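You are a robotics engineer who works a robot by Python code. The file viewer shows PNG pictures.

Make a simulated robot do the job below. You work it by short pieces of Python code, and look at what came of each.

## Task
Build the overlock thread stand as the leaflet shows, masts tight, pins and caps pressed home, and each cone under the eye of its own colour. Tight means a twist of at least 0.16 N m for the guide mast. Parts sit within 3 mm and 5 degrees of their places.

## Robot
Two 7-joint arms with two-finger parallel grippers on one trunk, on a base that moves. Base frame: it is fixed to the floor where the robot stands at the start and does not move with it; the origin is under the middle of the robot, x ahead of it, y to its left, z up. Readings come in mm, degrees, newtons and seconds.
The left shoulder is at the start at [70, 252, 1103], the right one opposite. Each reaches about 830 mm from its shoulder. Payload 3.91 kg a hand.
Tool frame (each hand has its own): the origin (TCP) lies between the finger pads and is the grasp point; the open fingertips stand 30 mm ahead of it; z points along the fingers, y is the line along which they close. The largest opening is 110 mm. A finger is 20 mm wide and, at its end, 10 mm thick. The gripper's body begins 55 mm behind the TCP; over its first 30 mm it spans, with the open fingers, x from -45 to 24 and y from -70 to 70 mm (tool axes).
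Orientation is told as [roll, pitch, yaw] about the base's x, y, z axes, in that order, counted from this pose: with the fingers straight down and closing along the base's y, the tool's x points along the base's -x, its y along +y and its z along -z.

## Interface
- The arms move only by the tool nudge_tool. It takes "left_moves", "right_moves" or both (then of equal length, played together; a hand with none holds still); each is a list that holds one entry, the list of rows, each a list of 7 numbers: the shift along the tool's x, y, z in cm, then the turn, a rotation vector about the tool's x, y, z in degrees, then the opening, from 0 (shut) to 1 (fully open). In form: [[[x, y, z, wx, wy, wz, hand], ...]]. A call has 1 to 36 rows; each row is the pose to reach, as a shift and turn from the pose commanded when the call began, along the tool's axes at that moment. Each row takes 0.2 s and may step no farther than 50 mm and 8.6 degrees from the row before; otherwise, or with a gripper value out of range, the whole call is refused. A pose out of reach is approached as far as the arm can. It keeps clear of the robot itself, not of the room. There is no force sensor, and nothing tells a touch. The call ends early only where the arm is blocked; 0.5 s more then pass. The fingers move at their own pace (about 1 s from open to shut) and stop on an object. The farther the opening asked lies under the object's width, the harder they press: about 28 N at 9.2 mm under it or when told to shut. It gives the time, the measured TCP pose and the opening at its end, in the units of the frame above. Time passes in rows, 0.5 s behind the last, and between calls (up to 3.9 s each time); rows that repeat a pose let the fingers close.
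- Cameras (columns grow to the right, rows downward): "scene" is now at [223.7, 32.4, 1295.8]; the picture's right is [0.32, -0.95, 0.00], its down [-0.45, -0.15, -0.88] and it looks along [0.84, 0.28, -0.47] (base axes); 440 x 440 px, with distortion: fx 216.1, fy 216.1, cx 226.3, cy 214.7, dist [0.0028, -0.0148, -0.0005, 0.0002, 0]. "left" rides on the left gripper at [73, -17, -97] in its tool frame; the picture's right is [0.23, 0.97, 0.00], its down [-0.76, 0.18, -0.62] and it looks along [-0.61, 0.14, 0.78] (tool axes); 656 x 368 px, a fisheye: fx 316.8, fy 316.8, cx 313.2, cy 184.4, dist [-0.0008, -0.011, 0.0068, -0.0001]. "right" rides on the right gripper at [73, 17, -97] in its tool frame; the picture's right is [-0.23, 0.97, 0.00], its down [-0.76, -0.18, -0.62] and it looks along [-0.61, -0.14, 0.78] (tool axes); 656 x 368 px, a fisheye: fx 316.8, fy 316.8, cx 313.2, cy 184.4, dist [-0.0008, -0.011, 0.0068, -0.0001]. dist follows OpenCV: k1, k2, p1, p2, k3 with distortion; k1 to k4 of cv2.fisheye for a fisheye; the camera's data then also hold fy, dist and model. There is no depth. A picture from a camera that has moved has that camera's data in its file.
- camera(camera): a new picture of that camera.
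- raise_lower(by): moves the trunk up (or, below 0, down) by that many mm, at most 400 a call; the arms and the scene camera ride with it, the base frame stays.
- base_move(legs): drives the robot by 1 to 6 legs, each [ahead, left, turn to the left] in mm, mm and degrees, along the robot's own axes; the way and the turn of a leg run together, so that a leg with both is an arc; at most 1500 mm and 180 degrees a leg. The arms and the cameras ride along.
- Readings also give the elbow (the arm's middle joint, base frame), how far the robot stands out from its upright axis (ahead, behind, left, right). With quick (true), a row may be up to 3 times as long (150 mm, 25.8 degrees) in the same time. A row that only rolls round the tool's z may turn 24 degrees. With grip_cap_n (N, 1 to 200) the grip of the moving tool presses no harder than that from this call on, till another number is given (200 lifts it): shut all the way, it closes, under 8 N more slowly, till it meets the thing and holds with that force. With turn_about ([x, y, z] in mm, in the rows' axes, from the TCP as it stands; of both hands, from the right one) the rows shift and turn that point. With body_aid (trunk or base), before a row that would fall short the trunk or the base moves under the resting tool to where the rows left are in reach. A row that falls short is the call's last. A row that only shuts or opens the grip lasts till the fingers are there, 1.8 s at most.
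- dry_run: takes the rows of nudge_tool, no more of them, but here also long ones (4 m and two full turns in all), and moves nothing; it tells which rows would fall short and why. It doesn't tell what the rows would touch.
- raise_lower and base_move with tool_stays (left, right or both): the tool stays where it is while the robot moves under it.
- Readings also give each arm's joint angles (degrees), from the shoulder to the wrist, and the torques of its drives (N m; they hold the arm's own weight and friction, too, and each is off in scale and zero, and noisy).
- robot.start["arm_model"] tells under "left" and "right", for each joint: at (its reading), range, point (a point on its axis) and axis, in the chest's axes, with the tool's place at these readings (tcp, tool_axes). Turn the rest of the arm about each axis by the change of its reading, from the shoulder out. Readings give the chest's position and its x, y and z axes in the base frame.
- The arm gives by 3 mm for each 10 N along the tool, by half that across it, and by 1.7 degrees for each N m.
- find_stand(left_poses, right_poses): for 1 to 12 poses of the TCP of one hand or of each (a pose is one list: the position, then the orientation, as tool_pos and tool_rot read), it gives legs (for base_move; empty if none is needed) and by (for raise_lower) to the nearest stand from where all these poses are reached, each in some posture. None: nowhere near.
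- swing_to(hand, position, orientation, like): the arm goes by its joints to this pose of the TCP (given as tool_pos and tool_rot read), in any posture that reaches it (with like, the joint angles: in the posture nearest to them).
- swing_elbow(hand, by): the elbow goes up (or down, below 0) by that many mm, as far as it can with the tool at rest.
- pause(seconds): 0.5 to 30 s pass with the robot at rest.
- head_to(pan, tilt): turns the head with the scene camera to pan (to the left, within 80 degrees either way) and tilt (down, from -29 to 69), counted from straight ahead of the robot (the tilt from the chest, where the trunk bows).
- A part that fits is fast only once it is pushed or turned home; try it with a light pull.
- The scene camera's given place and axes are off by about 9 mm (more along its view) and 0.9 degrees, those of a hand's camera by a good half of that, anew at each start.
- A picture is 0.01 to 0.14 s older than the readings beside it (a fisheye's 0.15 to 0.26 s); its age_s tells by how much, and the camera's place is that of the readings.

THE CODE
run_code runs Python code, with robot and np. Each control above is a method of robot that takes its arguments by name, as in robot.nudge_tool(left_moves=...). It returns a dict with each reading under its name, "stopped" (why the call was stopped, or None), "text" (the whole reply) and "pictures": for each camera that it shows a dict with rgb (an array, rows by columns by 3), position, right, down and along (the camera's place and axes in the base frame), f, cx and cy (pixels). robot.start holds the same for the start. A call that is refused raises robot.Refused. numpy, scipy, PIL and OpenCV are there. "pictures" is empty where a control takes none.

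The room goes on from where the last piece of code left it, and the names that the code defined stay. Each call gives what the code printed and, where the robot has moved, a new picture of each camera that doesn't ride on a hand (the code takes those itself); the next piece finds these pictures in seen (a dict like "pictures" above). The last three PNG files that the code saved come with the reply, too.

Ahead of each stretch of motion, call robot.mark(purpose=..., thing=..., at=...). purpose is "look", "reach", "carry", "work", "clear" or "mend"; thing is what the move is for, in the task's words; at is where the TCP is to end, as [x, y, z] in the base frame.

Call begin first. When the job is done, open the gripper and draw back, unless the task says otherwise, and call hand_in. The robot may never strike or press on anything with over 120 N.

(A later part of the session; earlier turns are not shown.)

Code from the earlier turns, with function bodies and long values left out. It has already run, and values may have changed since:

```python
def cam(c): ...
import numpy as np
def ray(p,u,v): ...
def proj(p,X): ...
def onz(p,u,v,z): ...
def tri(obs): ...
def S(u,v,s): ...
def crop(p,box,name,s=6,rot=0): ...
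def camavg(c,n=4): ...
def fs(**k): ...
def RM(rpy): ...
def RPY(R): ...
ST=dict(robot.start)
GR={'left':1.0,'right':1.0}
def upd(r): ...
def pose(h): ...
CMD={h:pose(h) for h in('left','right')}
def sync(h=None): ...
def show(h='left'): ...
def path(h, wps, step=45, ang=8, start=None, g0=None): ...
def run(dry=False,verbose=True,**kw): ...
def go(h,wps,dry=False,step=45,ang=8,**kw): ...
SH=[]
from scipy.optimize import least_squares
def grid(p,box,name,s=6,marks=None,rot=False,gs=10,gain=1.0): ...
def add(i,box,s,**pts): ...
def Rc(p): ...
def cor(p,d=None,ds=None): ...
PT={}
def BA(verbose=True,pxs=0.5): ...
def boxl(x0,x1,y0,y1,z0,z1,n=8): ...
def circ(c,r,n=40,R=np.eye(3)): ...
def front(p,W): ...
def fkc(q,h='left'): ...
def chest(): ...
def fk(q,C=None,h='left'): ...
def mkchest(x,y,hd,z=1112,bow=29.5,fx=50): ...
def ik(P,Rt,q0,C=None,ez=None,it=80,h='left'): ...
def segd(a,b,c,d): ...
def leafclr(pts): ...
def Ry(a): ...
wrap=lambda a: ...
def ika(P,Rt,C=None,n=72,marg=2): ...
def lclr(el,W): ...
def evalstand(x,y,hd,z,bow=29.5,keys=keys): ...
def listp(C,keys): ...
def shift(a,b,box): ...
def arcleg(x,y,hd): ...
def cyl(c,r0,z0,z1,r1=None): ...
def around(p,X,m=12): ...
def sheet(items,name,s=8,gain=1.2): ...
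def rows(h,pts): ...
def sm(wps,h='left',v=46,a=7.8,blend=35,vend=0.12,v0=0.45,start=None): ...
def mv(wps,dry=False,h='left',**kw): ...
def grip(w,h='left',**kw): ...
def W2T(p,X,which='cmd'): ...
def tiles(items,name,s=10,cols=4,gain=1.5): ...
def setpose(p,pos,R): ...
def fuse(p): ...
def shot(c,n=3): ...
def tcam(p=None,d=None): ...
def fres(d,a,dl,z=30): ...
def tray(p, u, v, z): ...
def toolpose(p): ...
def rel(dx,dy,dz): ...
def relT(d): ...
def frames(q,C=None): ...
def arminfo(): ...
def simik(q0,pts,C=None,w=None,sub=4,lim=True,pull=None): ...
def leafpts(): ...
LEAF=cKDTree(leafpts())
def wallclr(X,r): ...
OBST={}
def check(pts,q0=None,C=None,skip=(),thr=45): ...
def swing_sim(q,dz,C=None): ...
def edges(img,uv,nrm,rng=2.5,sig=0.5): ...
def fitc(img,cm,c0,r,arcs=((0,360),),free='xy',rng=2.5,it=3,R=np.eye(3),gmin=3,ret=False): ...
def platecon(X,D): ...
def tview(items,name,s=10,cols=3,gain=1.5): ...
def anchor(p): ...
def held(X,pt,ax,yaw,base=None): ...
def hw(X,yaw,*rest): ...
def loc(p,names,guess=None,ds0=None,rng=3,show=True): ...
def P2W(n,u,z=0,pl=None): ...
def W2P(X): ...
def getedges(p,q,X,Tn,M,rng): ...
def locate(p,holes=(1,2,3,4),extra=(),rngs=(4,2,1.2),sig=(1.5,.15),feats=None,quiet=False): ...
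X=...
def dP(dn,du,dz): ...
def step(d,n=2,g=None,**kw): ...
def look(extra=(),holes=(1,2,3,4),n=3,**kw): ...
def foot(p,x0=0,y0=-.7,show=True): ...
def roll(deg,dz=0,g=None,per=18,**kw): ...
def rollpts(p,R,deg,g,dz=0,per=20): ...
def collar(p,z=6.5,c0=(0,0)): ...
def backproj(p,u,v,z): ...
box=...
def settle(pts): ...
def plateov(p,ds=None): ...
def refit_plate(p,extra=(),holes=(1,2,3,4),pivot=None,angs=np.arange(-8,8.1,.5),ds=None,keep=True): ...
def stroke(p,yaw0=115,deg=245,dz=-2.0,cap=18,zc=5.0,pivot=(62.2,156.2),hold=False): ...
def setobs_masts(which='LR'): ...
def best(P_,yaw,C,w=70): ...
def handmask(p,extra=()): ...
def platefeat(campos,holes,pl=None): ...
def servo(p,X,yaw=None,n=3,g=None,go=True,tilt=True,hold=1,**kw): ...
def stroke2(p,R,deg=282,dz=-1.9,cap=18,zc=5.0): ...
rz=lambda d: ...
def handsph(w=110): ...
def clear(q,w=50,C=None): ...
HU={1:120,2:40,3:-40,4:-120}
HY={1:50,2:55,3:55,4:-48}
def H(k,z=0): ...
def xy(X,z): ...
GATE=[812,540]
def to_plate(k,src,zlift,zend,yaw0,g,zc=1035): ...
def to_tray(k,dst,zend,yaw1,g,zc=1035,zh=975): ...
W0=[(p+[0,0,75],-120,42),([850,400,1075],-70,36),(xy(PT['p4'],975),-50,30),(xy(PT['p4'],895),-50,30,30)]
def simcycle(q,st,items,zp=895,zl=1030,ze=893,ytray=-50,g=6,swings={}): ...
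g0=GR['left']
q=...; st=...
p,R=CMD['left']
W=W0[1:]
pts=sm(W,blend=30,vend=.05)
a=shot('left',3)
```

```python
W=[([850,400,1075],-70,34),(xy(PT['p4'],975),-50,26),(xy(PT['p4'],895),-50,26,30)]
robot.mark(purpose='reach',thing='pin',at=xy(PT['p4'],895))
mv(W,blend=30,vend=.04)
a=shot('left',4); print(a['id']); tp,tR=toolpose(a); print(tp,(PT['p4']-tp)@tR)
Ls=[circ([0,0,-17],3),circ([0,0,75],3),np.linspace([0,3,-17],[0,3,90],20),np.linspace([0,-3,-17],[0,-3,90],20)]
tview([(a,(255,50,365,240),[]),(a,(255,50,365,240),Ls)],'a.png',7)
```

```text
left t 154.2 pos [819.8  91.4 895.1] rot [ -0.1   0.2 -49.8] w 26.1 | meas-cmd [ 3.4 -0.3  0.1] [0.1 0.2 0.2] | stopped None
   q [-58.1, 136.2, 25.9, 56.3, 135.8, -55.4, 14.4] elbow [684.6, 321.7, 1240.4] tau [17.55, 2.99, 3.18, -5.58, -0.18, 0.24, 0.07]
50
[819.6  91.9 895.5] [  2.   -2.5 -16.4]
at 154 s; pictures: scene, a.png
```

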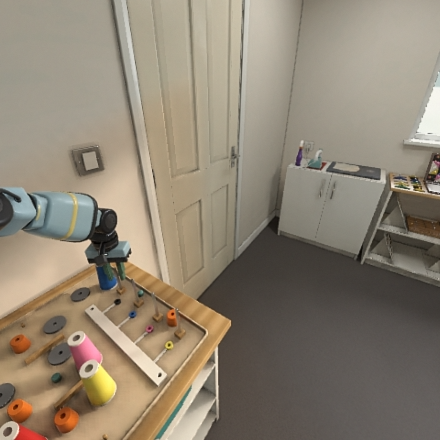

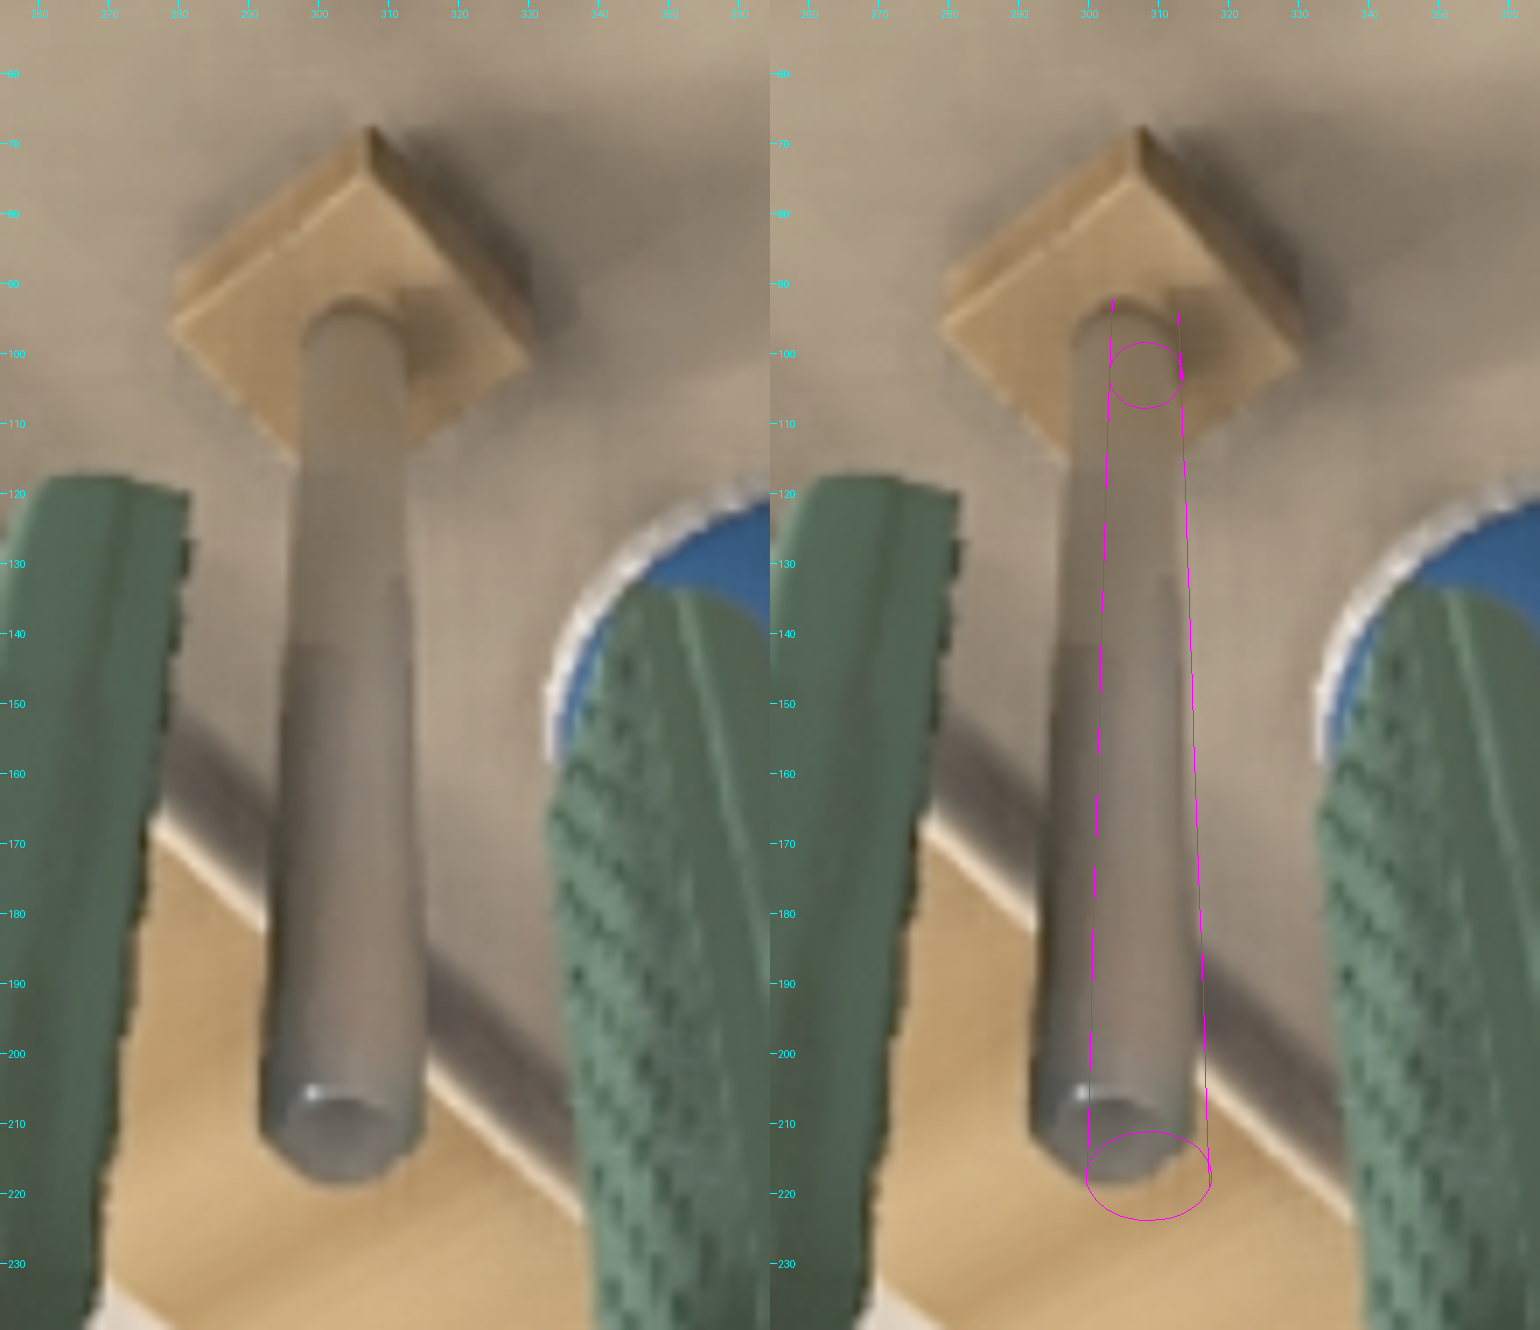

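```python
def rodfit(img,cm,A,B,r,rng=3,free=(1,4),it=3,n=30):
    """fit the two silhouettes of a rod from A to B; free: indices into [Ax,Ay,Az,Bx,By,Bz,r]"""
    x=np.r_[A,B,r].astype(float); t=np.linspace(0,1,n)[:,None]; free=list(free)
    def sil(x):
        C=x[:3]+(x[3:6]-x[:3])*t; d=(x[3:6]-x[:3]); d/=np.linalg.norm(d); v=C-cm['position']; v-=np.outer(v@d,d); D=np.linalg.norm(v,axis=1)[:,None]; v/=D; s=np.cross(d,v); k=x[6]/D
        return np.vstack([C+x[6]*(sg*s*np.sqrt(1-k*k)-v*k) for sg in(-1,1)]),d
    for i in range(it):
        X,d=sil(x); uv=proj(cm,X); tt=proj(cm,X+.05*d)-uv; nn=np.stack([tt[:,1],-tt[:,0]],1); nn/=np.linalg.norm(nn,axis=1)[:,None]
        E,g=edges(img,uv,nn,rng if i==0 else 1.6); w=np.clip(g/np.median(g[g>0]),0,1)*(g>2)
        def res(y):
            xx=x.copy(); xx[free]=y; return ((proj(cm,sil(xx)[0])-E)*nn).sum(1)*w
        s=least_squares(res,x[free],loss='cauchy',f_scale=.3); x[free]=s.x
    return x
T=tcam(); a=SH[50]
top=onz(T,303.3,212.8,-16.5); print('top',top)
x=rodfit(a['rgb'],T,[1.8,-2,-10],[1.8,-2,70],4,free=(1,4,6)); print(np.round(x,2).tolist())
for z in(72,75,78): print(fitc(a['rgb'],T,onz(T,304.7,98.5,z),4.4,[(-80,80)],'xy'))
print('block corner',[onz(cor(a),307.5,67.8,z) for z in(804,)],[onz(cor(a),306.6,74.5,z) for z in(814,816,818,820)])
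```

```text
top [  1.4  -2.1 -16.5]
[1.8, -2.15, -10.0, 1.8, -2.3, 70.0, 4.11]
[ 3.2 -2.5 72.   4.4]
[ 2.  -2.3 75.   4.4]
[ 0.8 -2.1 78.   4.4]
block corner [array([806.2, 101.6, 804. ])] [array([806.6, 100.6, 814. ]), array([806.1, 101. , 816. ]), array([805.5, 101.4, 818. ]), array([805. , 101.8, 820. ])]
at 154 s; pictures: none, as the robot has not moved
```

```python
p1=relT([1.1,-2.2,0]); R=CMD['left'][1]
run(left=[(p1,R,16/110),(p1,R,0)],verbose=False); grip(0)
a=shot('left',3)
robot.mark(purpose='carry',thing='pin',at=xy(H(1),895))
mv([(p1+[0,0,40],None,0,20),(p1+[-5,20,135],None,0)],vend=.3,blend=15)
b=shot('left',4); print(a['id'],b['id'])
tview([(a,(265,60,355,240),[]),(b,(265,60,355,240),[])],'a.png',8)
```

```text
left t 155.2 pos [816.6  90.3 895.5] rot [  0.    0.1 -49.8] w 7.2 | meas-cmd [ 2.6 -0.9  0.5] [0.1 0.1 0.2] | stopped None
   q [-57.7, 136.3, 25.8, 57.0, 135.6, -55.1, 14.9] elbow [684.9, 321.8, 1244.6] tau [17.07, 2.85, 3.42, -5.7, -0.09, 0.14, 0.0]
left t 156.9 pos [ 809.8  109.1 1030. ] rot [  0.1   0.  -49.8] w 7.2 | meas-cmd [ 0.8 -2.1  0. ] [ 0.1 -0.1  0.2] | stopped None
   q [-34.5, 131.5, 20.8, 69.6, 129.3, -66.2, 20.4] elbow [689.7, 374.8, 1326.9] tau [16.3, 6.83, 4.45, -5.07, -0.19, 0.24, 0.1]
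51 52
at 157 s; pictures: scene, a.png
```

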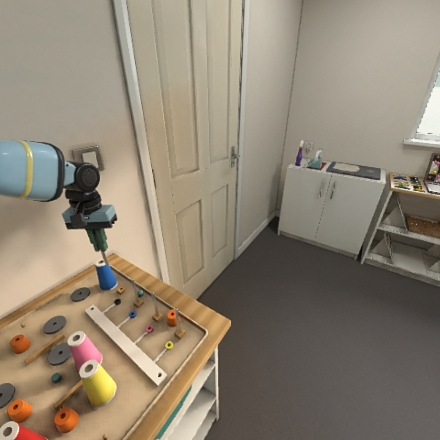

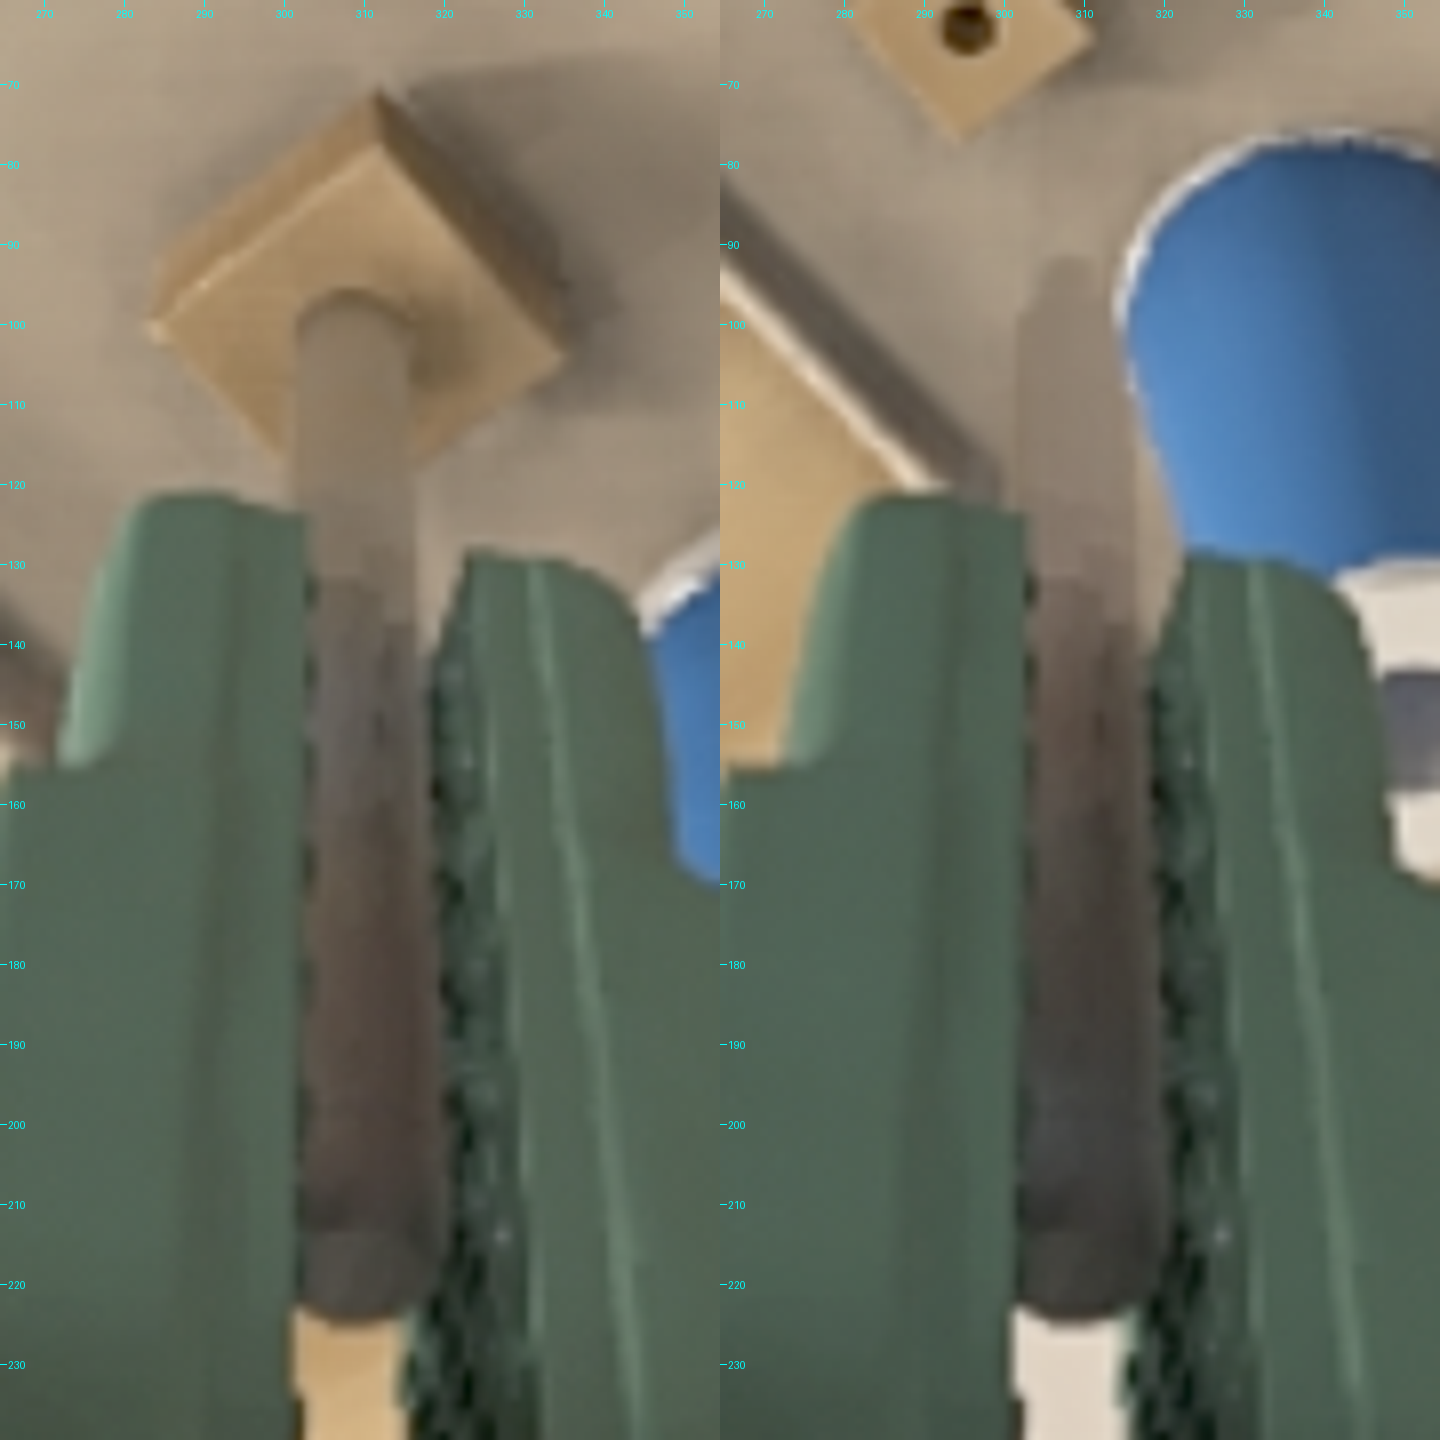

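```python
T=tcam(); a=SH[51]; b=SH[52]
print('top',onz(T,309,218,-16.5))
print('shoulder',[np.round(fitc(a['rgb'],T,[0,0,z],4.1,[(-80,80)],'xy',rng=2)[:3],2).tolist() for z in(78,79,80)])
x=rodfit(b['rgb'],T,[0,0,40],[0,0,75],4.1,free=(1,4),rng=2); print(np.round(x,2).tolist())
for z in(87,89,91): print(z,np.round(fitc(b['rgb'],T,[0,0,z],2.8,[(-90,90)],'xy',rng=2,gmin=1),2).tolist())
def pinL(x,y,zs=79,zt=89): return [circ([x,y,zs],4.1),circ([x,y,zt],2.9)]
def enh(p,box):
    q=dict(p); A=p['rgb'].astype(float); s=A[box[1]:box[3],box[0]:box[2]]; lo,hi=np.percentile(s,[2,85]); m_=s.mean((0,1)); q['rgb']=np.clip((A-m_)*4+128,0,255).astype(np.uint8); return q
box=(296,84,318,112)
tview([(enh(b,(298,86,313,110)),box,[]),(enh(b,(298,86,313,110)),box,pinL(0,0)),(a,box,pinL(0,0))],'a.png',24,gain=1)
X=H(1); W=[(xy(GATE,1035),30,0),(xy(X,1030),50,0),(xy(X,816.7+89+20),50,0,35)]
pts=sm(W,vend=.05); check(pts,thr=25,skip=('p4',))
for d in(-25,25): check(pts,swing_sim(ST['left_joint angles'],d),thr=25,skip=('p4',))
```

```text
top [ -0.6   0.3 -16.5]
shoulder [[-0.51, 0.14, 78.0], [-0.91, 0.22, 79.0], [-1.32, 0.3, 80.0]]
[0.0, -0.01, 40.0, 0.0, 0.3, 75.0, 4.1]
87 [-0.25, 0.44, 87.0, 2.8]
89 [-1.04, 0.6, 89.0, 2.8]
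Traceback (most recent call last):
  File "code90", line 6, in <module>
    for z in(87,89,91): print(z,np.round(fitc(b['rgb'],T,[0,0,z],2.8,[(-90,90)],'xy',rng=2,gmin=1),2).tolist())
                                         ~~~~^^^^^^^^^^^^^^^^^^^^^^^^^^^^^^^^^^^^^^^^^^^^^^^^^^^^^
  File "code42", line 19, in fitc
    s=least_squares(res,c[idx],loss='cauchy',f_scale=.3); c[idx]=s.x
ValueError: Residuals are not finite in the initial point.
at 157 s; pictures: none, as the robot has not moved
```

```python
def pinL(x,y,zs=78.5,zt=88.5): return [circ([x,y,zs],4.1),circ([x,y,zt],2.8)]
def enh(p,box,k=4):
    q=dict(p); A=p['rgb'].astype(float); m_=A[box[1]:box[3],box[0]:box[2]].mean((0,1)); q['rgb']=np.clip((A-m_)*k+128,0,255).astype(np.uint8); return q
box=(296,84,318,112)
tview([(enh(b,(298,86,313,110)),box,[]),(enh(b,(298,86,313,110)),box,pinL(-.8,.3)),(a,box,pinL(-.8,.3))],'a.png',24,gain=1)
X=H(1); W=[(xy(GATE,1035),30,0),(xy(X,1030),50,0),(xy(X,816.7+89+20),50,0,35)]
pts=sm(W,vend=.05); check(pts,thr=25,skip=('p4',))
for d in(-25,25): check(pts,swing_sim(ST['left_joint angles'],d),thr=25,skip=('p4',))
```

```text
rows 22 err 0.0 q [  83.  137. -126.   70.  134.  -52.   34.] elbow [ 570.  768. 1289.] {'leaf_arm': (61, 21), 'mastL': (13, 20)}
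rows 22 err 0.0 q [-46.  30.  93.  70.  63. -97.  40.] elbow [ 510.  784. 1090.] {'leaf_arm': (-30, 5), 'mastL': (13, 20)}
rows 22 err 0.0 q [  74.  132. -133.   70.  154.  -46.   23.] elbow [ 599.  741. 1309.] {'leaf_arm': (67, 21), 'mastL': (13, 20)}
at 157 s; pictures: a.png
```

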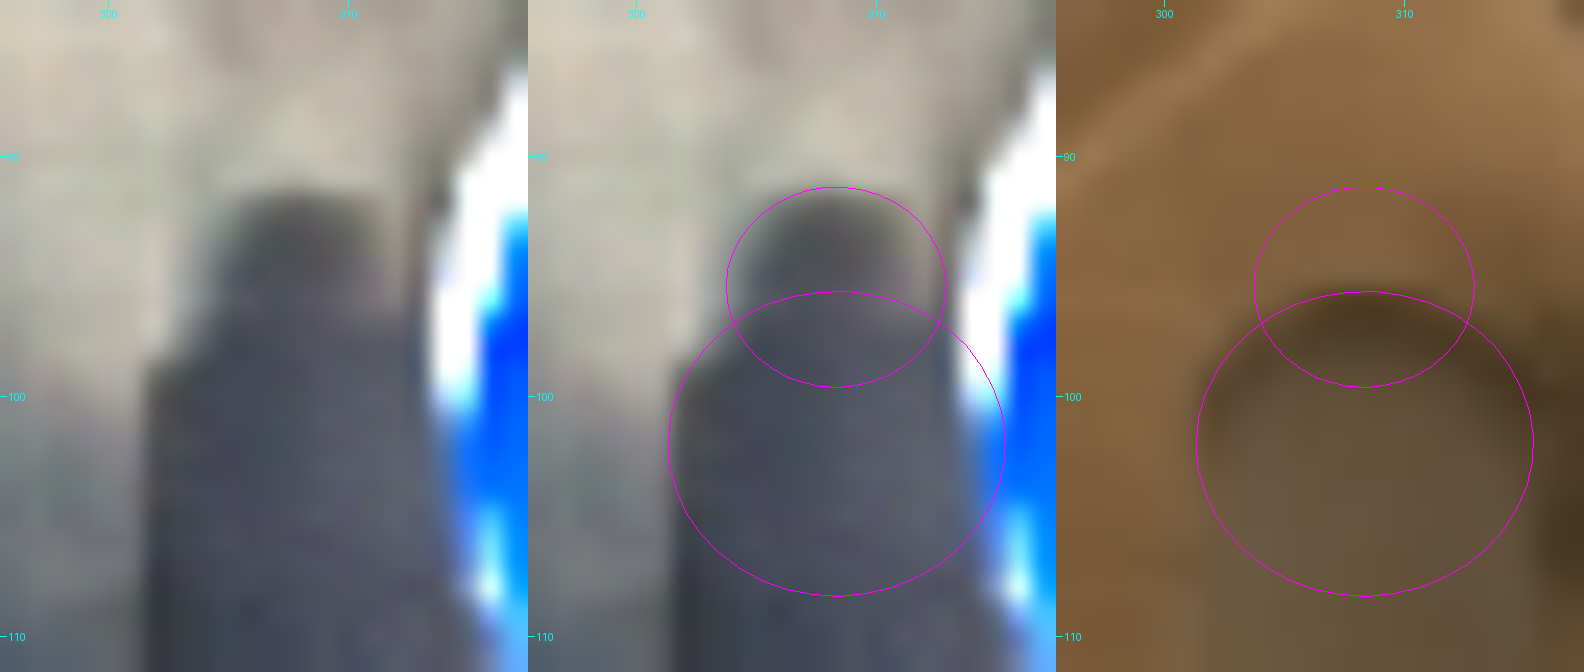

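```python
def robust(pts,ds=(-30,-20,-10,0,10),q0=None):
    q0=ST['left_joint angles'] if q0 is None else q0; o=[]
    for d in ds:
        Q=simik(swing_sim(q0,d) if d else q0,pts,sub=2); c=min(clear(q,pt[2]*110)['leaf_arm'] for q,pt in zip(Q,pts))
        o.append('%d:%d'%(d,c)+(' [J2 %d..%d J5<%d J1>%d]'%(Q[:,1].min(),Q[:,1].max(),Q[:,4].max(),Q[:,0].min()) if d==0 else ''))
    print('   rows',len(pts),' '.join(o))
ze=816.7+89+20
for W in [[(xy(GATE,1035),30,0),(xy(X,1030),50,0),(xy(X,ze),50,0,35)],
          [([790,330,1075],15,0),(xy(GATE,1075),50,0),(xy(X,1040),50,0),(xy(X,ze),50,0,35)],
          [([750,330,1075],15,0),([805,540,1075],50,0),(xy(X,1040),50,0),(xy(X,ze),50,0,35)],
          [([750,330,1040],15,0),([805,540,1040],50,0),(xy(X,1035),50,0),(xy(X,ze),50,0,35)]]:
    robust(sm(W,vend=.05))
```

```text
rows 22 -30:-27 -20:-26 -10:57 0:60 [J2 117..145 J5<135 J1>-30] 10:62
   rows 25 -30:-21 -20:60 -10:62 0:61 [J2 122..146 J5<140 J1>-31] 10:60
   rows 25 -30:-20 -20:-59 -10:-59 0:61 [J2 123..146 J5<139 J1>-30] 10:61
   rows 25 -30:-23 -20:58 -10:57 0:58 [J2 122..146 J5<132 J1>-31] 10:61
at 157 s; pictures: none, as the robot has not moved
```

```python
qs=[46.5,133.9,-76.5,86.4,136.1,-62.4,-101.3]; st=fk(qs)[:2]
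Wl=[([850,400,1075],-70,34),(xy(PT['p4'],975),-50,26),(xy(PT['p4'],895),-50,26,30)]
pl_=sm(Wl,blend=30,vend=.04,start=st)
print(simik(qs,pl_).round().astype(int))
for d in(-5,-10,-20,-30): print(d,simik(swing_sim(qs,d),pl_)[-1].round())
for sub in(1,2,8): print('sub',sub,simik(qs,pl_,sub=sub)[-1].round())
qs2=[-57.7,136.3,25.8,57,135.6,-55.1,14.9]; st=fk(qs2)[:2]; print(simik(qs2,sm([(st[0]+[0,0,40],None,0,20),(st[0]+[-5,20,135],None,0)],vend=.3,blend=15,start=st))[-1].round(),ST['left_joint angles'])
```

```text
[[ 45 134 -75  88 137 -61 -96]
 [ 40 135 -71  91 138 -59 -86]
 [ 36 135 -68  93 140 -57 -75]
 [ 31 136 -63  96 142 -55 -65]
 [ 26 136 -59  97 144 -53 -55]
 [ 21 137 -55  98 147 -51 -45]
 [ 14 138 -49  99 150 -50 -35]
 [  7 138 -42  97 152 -48 -28]
 [ -1 139 -35  95 154 -47 -22]
 [ -9 140 -28  91 156 -46 -16]
 [-17 141 -21  87 159 -47 -12]
 [-25 143 -15  81 162 -48  -8]
 [-33 146 -10  73 164 -50  -3]
 [-41 147  -3  64 163 -53   2]
 [-47 147  -1  61 164 -52   2]
 [-51 147   1  59 164 -50   2]
 [-54 147   2  57 164 -49   2]
 [-54 146   2  57 164 -49   2]]
-5 [-54. 146.   2.  57. 164. -49.   2.]
-10 [-54. 146.   4.  57. 162. -49.   3.]
-20 [-55. 143.  10.  57. 154. -50.   7.]
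-30 [-56. 140.  15.  57. 147. -52.  10.]
sub 1 [-54. 146.   2.  57. 164. -49.   2.]
sub 2 [-54. 146.   2.  57. 164. -49.   2.]
sub 8 [-54. 146.   2.  57. 164. -49.   2.]
[-34. 132.  20.  69. 131. -66.  20.] [-34.5, 131.5, 20.8, 69.6, 129.3, -66.2, 20.4]
at 157 s; pictures: none, as the robot has not moved
```

```python
def safe_run(pts,need=25,skip=(),cut=None,**kw):
    """run rows; before passing behind the leaflet, re-check the prediction from the real posture"""
    parts=[pts] if cut is None else [pts[:cut],pts[cut:]]
    for part in parts:
        Q=simik(ST['left_joint angles'],part,sub=2); c=[clear(q,pt[2]*110) for q,pt in zip(Q,part)]
        m=min(x['leaf_arm'] for x in c)
        if m<need: print('NOT RUN: forearm clearance',m); return False
        r=run(left=part,verbose=part is parts[-1],**kw)
        print('   predicted',Q[-1].round(),'real',np.array(ST['left_joint angles']).round(),'min clr %.0f'%m)
        if r['stopped']: return False
    return True
HP=np.array([-0.8,0.2,88.5]); COL=np.array([-0.6,0.2,-16.5]); HA_=HP-COL
X=H(1); W=[([800,330,1060],15,0),(xy(GATE,1055),45,0),(xy(X,1035),50,0),(xy(X,ze),50,0,35)]
pts=settle(sm(W,vend=.05)); robust(pts)
cut=next(i for i,p in enumerate(pts) if p[0][1]>400)+1
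if safe_run(pts,cut=cut):
    PIN=[np.vstack([circ([0,0,-17],4.5),circ(HP,4.5)])]
    a,tp,tR=look(PIN,n=4); print(a['id'])
    T=tcam(); tiles([(a,(220,20,400,200),plateov(a)+[proj(T,x) for x in pinL(-.8,.2)])],'a.png',7)
```

```text
rows 26 -30:-23 -20:58 -10:57 0:58 [J2 121..146 J5<131 J1>-31] 10:61
   predicted [ 35. 134. -55. 111. 127. -53.  81.] real [ 33. 134. -54. 111. 128. -52.  81.] min clr 189
left t 162.9 pos [810.3 861.5 925.7] rot [ 0.  0. 50.] w 7.2 | meas-cmd [2.6 0.6 0. ] [0. 0. 0.] | stopped None
   q [86.4, 138.6, -124.3, 70.0, 128.6, -54.1, 36.1] elbow [565.3, 777.4, 1278.9] tau [-11.39, 5.73, 4.75, -5.3, -0.01, 0.06, -0.05]
   predicted [  86.  138. -125.   71.  129.  -53.   36.] real [  86.  139. -124.   70.  129.  -54.   36.] min clr 60
  locate 53 n 102 inl 99 med 0.08 [-1.18, 2.07, -0.89, -0.03, -0.02, 0.13]
  held pt (plate) [  2.6 123.3  20. ] tcp-cmd [ 1.9  2.9 -0.5] rpy [-0.02, 0.07, 50.14]
53
at 163 s; pictures: scene, a.png
```

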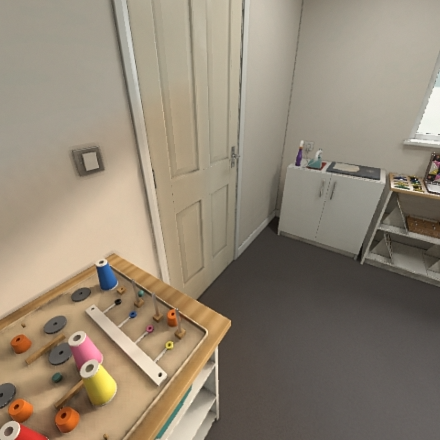

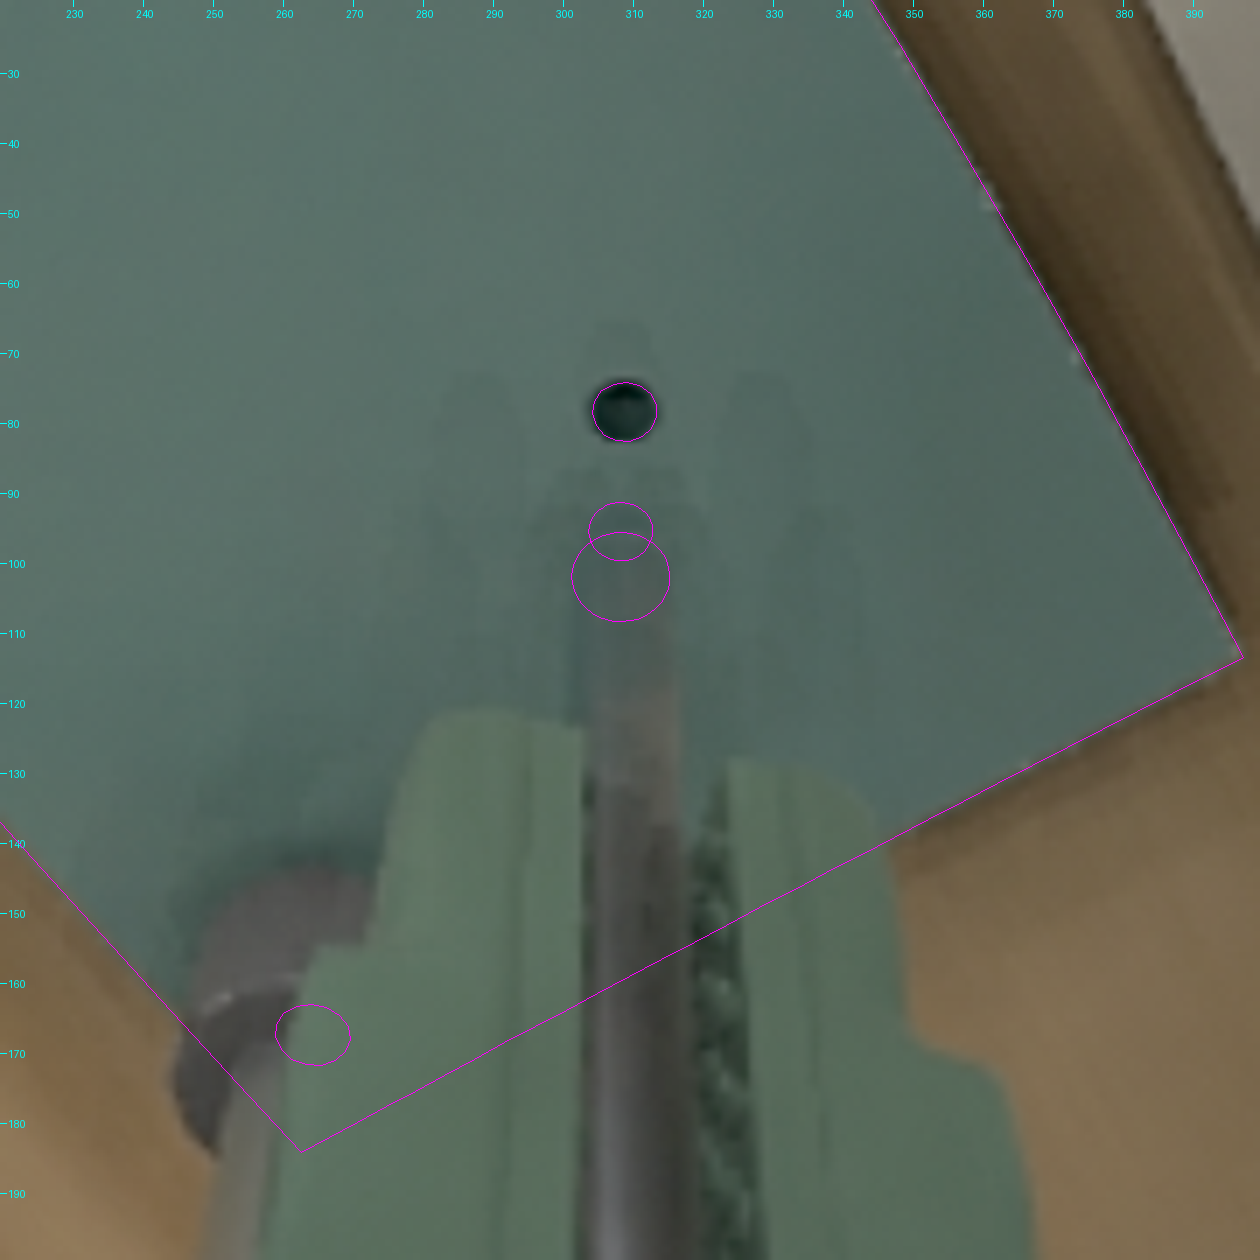

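```python
servo(a,H(1,4.5),n=3,tilt=False)
a,tp,tR=look(PIN,n=4,rngs=(2.5,2,1.2))
T=tcam(); tiles([(enh(a,(295,70,320,110),5),(290,70,326,112),[]),(a,(290,70,326,112),plateov(a)+[proj(T,x) for x in pinL(-.8,.2)])],'a.png',20,gain=1.2)
```

```text
servo dp [ -2.2  -3.5 -15.5] dR [0.0, 0.0, 0.0]
left t 163.9 pos [806.6 857.8 910.5] rot [-0.1  0.  50.1] w 7.2 | meas-cmd [1.2 0.4 0.3] [-0.1 -0.1  0.1] | stopped None
   q [87.8, 138.2, -126.1, 70.8, 127.8, -52.2, 37.0] elbow [565.1, 777.1, 1274.3] tau [-11.42, 5.27, 3.98, -5.44, -0.1, 0.18, 0.06]
  locate 54 n 56 inl 53 med 0.08 [-0.89, 2.06, 0.11, 0.03, 0.03, 0.02]
  held pt (plate) [ -1.2 119.7   5.3] tcp-cmd [0.8 2.5 0.3] rpy [-0.02, 0.09, 50.09]
at 164 s; pictures: scene, a.png
```

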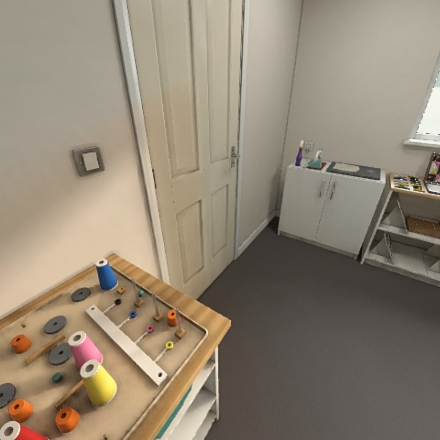

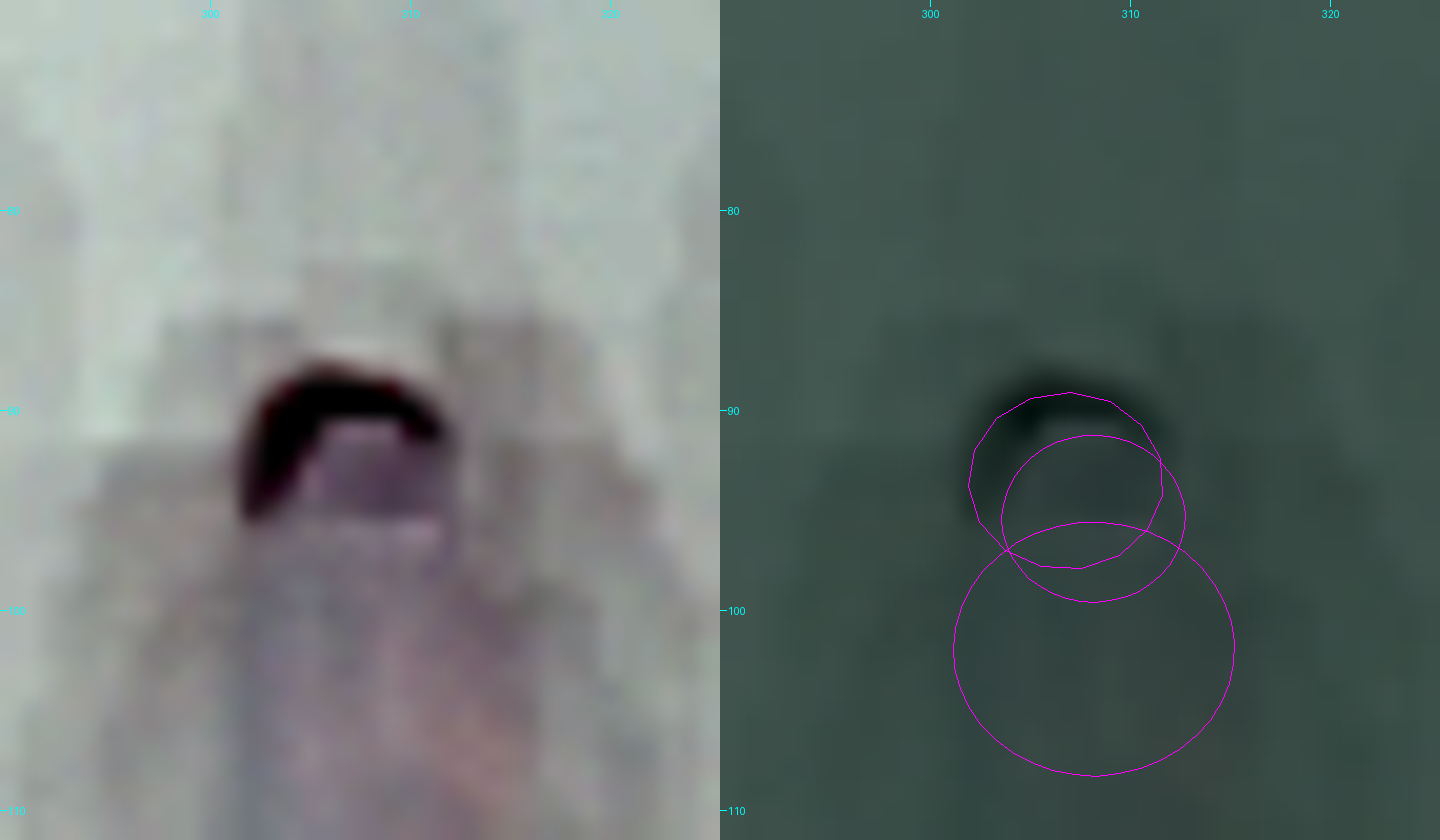

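```python
p,R=CMD['left']; d=dP(1.0,0.1,0)
run(left=[(p+d+[0,0,-z],R,0) for z in(1.5,4,7,10,10.2)])
a,tp,tR=look(PIN,n=4,rngs=(2.5,2,1.2))
T=tcam(); tiles([(enh(a,(295,70,320,110),5),(290,76,326,118),[]),(a,(290,76,326,118),plateov(a)+[proj(T,x) for x in pinL(-.8,.2)]),(a,(290,195,326,237),[proj(T,circ([-.6,.3,-16.5],3))])],'a.png',14,gain=1.2)
```

```text
left t 165.2 pos [807.4 857.2 901.7] rot [-0.1 -0.1 50.1] w 7.2 | meas-cmd [ 1.  -0.4  1.7] [ 0.  -0.1  0.1] | stopped None
   q [89.2, 137.4, -127.3, 69.8, 127.5, -51.7, 37.0] elbow [565.4, 777.5, 1266.3] tau [-10.94, 4.5, 3.72, -4.18, -0.04, 0.28, 0.02]
  locate 55 n 54 inl 48 med 0.11 [-0.75, 0.31, -0.14, -0.05, 0.03, 0.1]
  held pt (plate) [ -0.6 117.5  -2.3] tcp-cmd [0.5 0.1 2.9] rpy [-0.05, 0.03, 50.17]
at 165 s; pictures: scene, a.png
```

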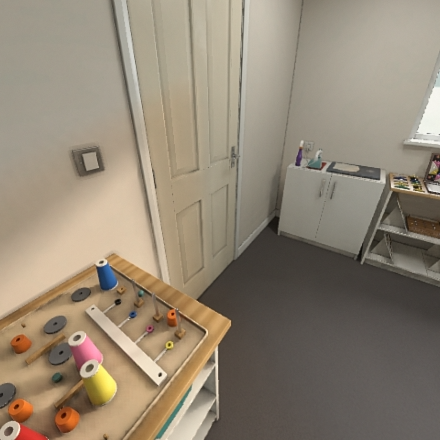

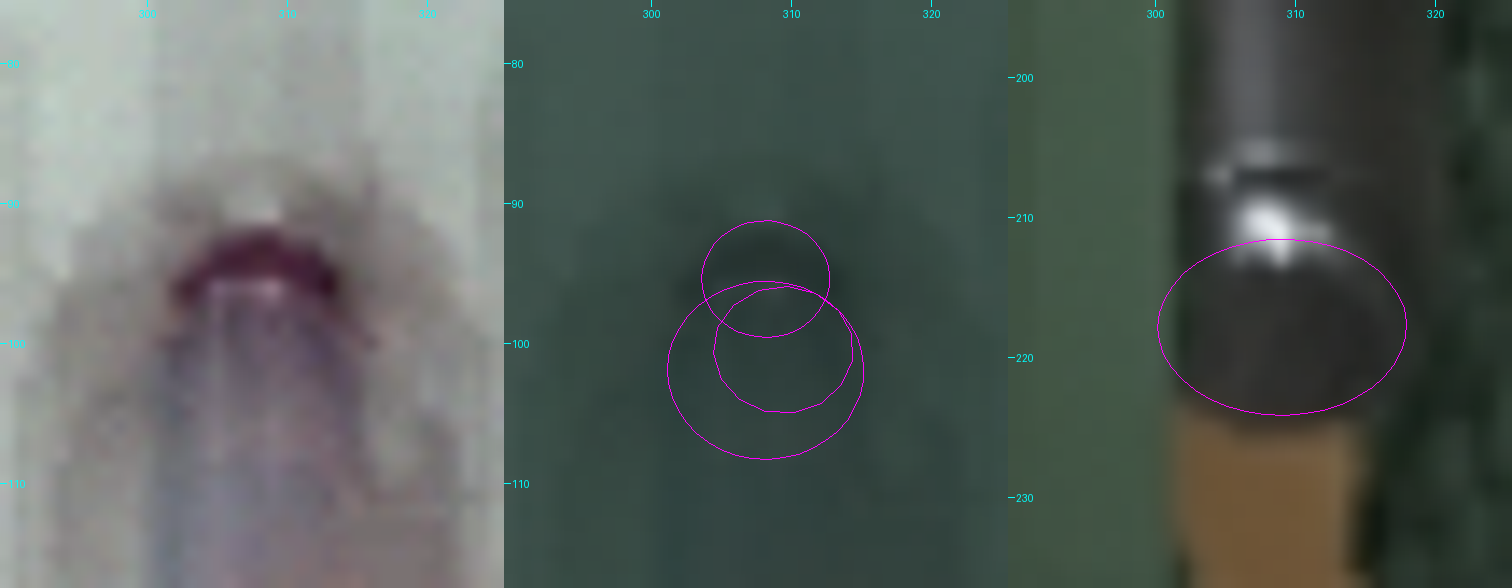

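```python
p,R=CMD['left']
robot.mark(purpose='work',thing='pin',at=xy(H(1),895))
run(left=[(p+[0,0,-z],R,0) for z in(3,6,9,11,11.2)])
a,tp,tR=look(PIN,n=4,rngs=(2.5,2,1.2))
def pinview(a,name='a.png'):
    T=tcam(); tiles([(enh(a,(295,70,320,110),5),(290,76,326,118),[]),(a,(290,76,326,118),[proj(T,x) for x in pinL(HP[0],HP[1])]),(a,(290,200,326,242),[proj(T,circ(COL,3))])],name,14,gain=1.2)
pinview(a)
```

```text
left t 166.3 pos [807.2 856.8 894.6] rot [-0.1 -0.1 50.2] w 7.2 | meas-cmd [ 0.8 -0.8  5.8] [ 0.  -0.1  0.2] | stopped None
   q [90.6, 136.9, -128.4, 68.9, 127.3, -51.4, 37.0] elbow [568.3, 778.1, 1263.5] tau [-8.44, 2.82, 2.42, -3.36, -0.09, 0.33, 0.0]
  locate 56 n 53 inl 52 med 0.08 [-0.18, 0.25, 0.07, -0.05, 0.01, 0.09]
  held pt (plate) [ -0.3 117.6 -10.4] tcp-cmd [0.7 0.2 6. ] rpy [-0.06, -0.01, 50.25]
at 166 s; pictures: scene, a.png
```

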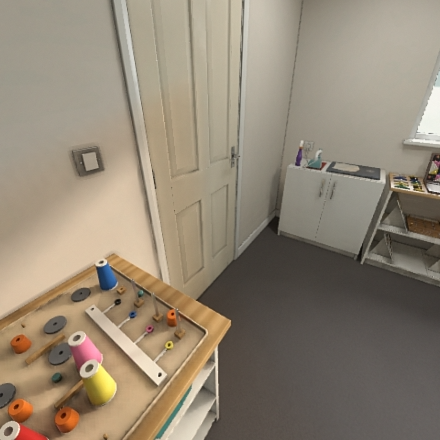

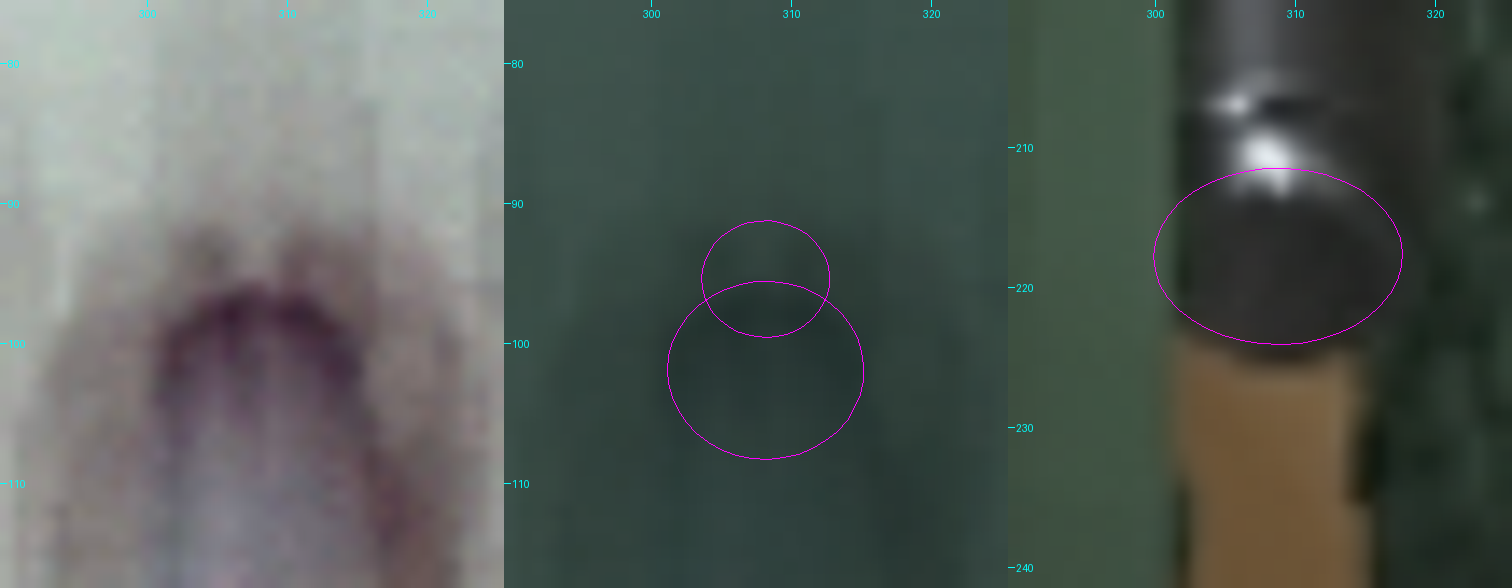

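```python
p,R=CMD['left']; a0=a
run(left=[(p+[0,0,-z],R,0) for z in(2,3.5,3.6)])
a,tp,tR=look(PIN,n=4,rngs=(2.5,2,1.2)); pinview(a)
print('top shift',np.round(shift(a0,a,(300,203,318,230)),2).tolist(),'plate corner',np.round(shift(a0,a,(390,110,430,150)),2).tolist(),'mast foot',np.round(shift(a0,a,(235,160,260,215)),2).tolist())
```

```text
left t 167.0 pos [807.1 856.8 894.6] rot [-0.1 -0.1 50.3] w 7.2 | meas-cmd [ 0.7 -0.8  9.4] [ 0.  -0.1  0.3] | stopped None
   q [90.8, 136.9, -128.5, 68.7, 127.3, -51.4, 36.9] elbow [566.7, 780.6, 1260.3] tau [-6.75, 1.89, -0.07, -2.37, -0.22, 0.39, 0.02]
  locate 57 n 55 inl 50 med 0.17 [-0.09, 0.18, 0.08, -0.04, 0.01, 0.06]
  held pt (plate) [ -0.3 117.6 -10.5] tcp-cmd [0.7 0.2 9.5] rpy [-0.1, -0.04, 50.29]
top shift [-0.009999999776482582, 0.029999999329447746] plate corner [-0.10999999940395355, -0.4300000071525574] mast foot [-0.10999999940395355, 0.029999999329447746]
at 167 s; pictures: scene, a.png
```

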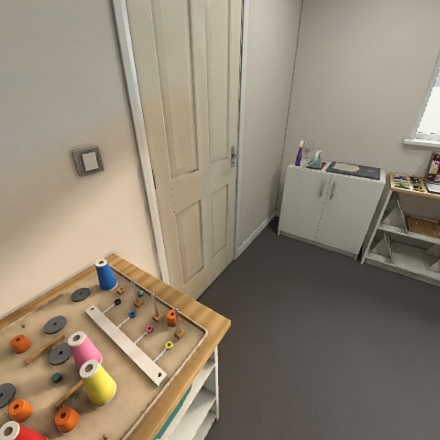

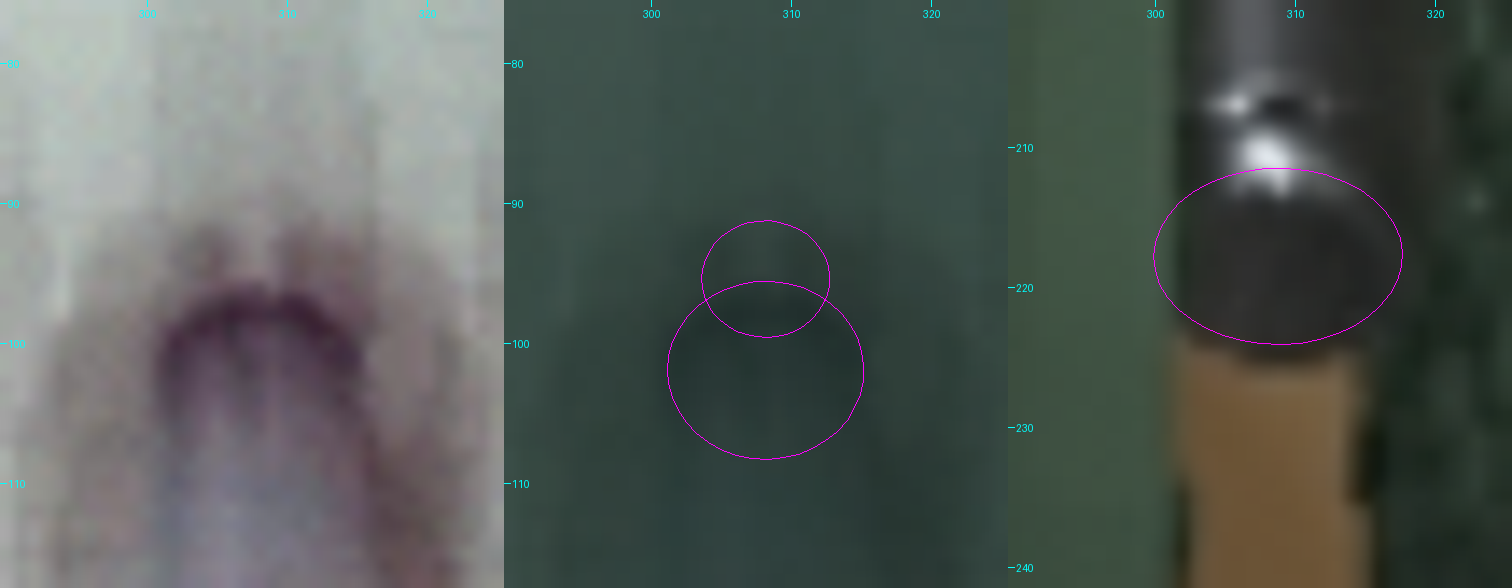

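```python
def force(tau,tau0,q=None):
    q=ST['left_joint angles'] if q is None else q
    p,R,pp,ax=fk(q); J=np.cross(ax,p-pp)/1000; w=np.array([1,1,1,1.5,3,3,3])
    return np.linalg.lstsq(J*w[:,None],(np.array(tau)-tau0)*w,rcond=None)[0]
t0=np.array([-11.42,5.27,3.98,-5.44,-0.1,0.18,0.06])
for t in([-10.94,4.5,3.72,-4.18,-0.04,0.28,0.02],[-8.44,2.82,2.42,-3.36,-0.09,0.33,0.0],ST['left_joint torques']): print(force(t,t0))
p,R,pp,ax=fk(ST['left_joint angles']); print(np.cross(ax,p-pp)[:,2])
```

```text
[ 0.1 -1.  -3.1]
[  1.2  -0.6 -11.9]
[  1.1   0.9 -21.9]
[-229.   145.7  191.2 -164.3    0.2    0.6   -0. ]
at 167 s; pictures: none, as the robot has not moved
```

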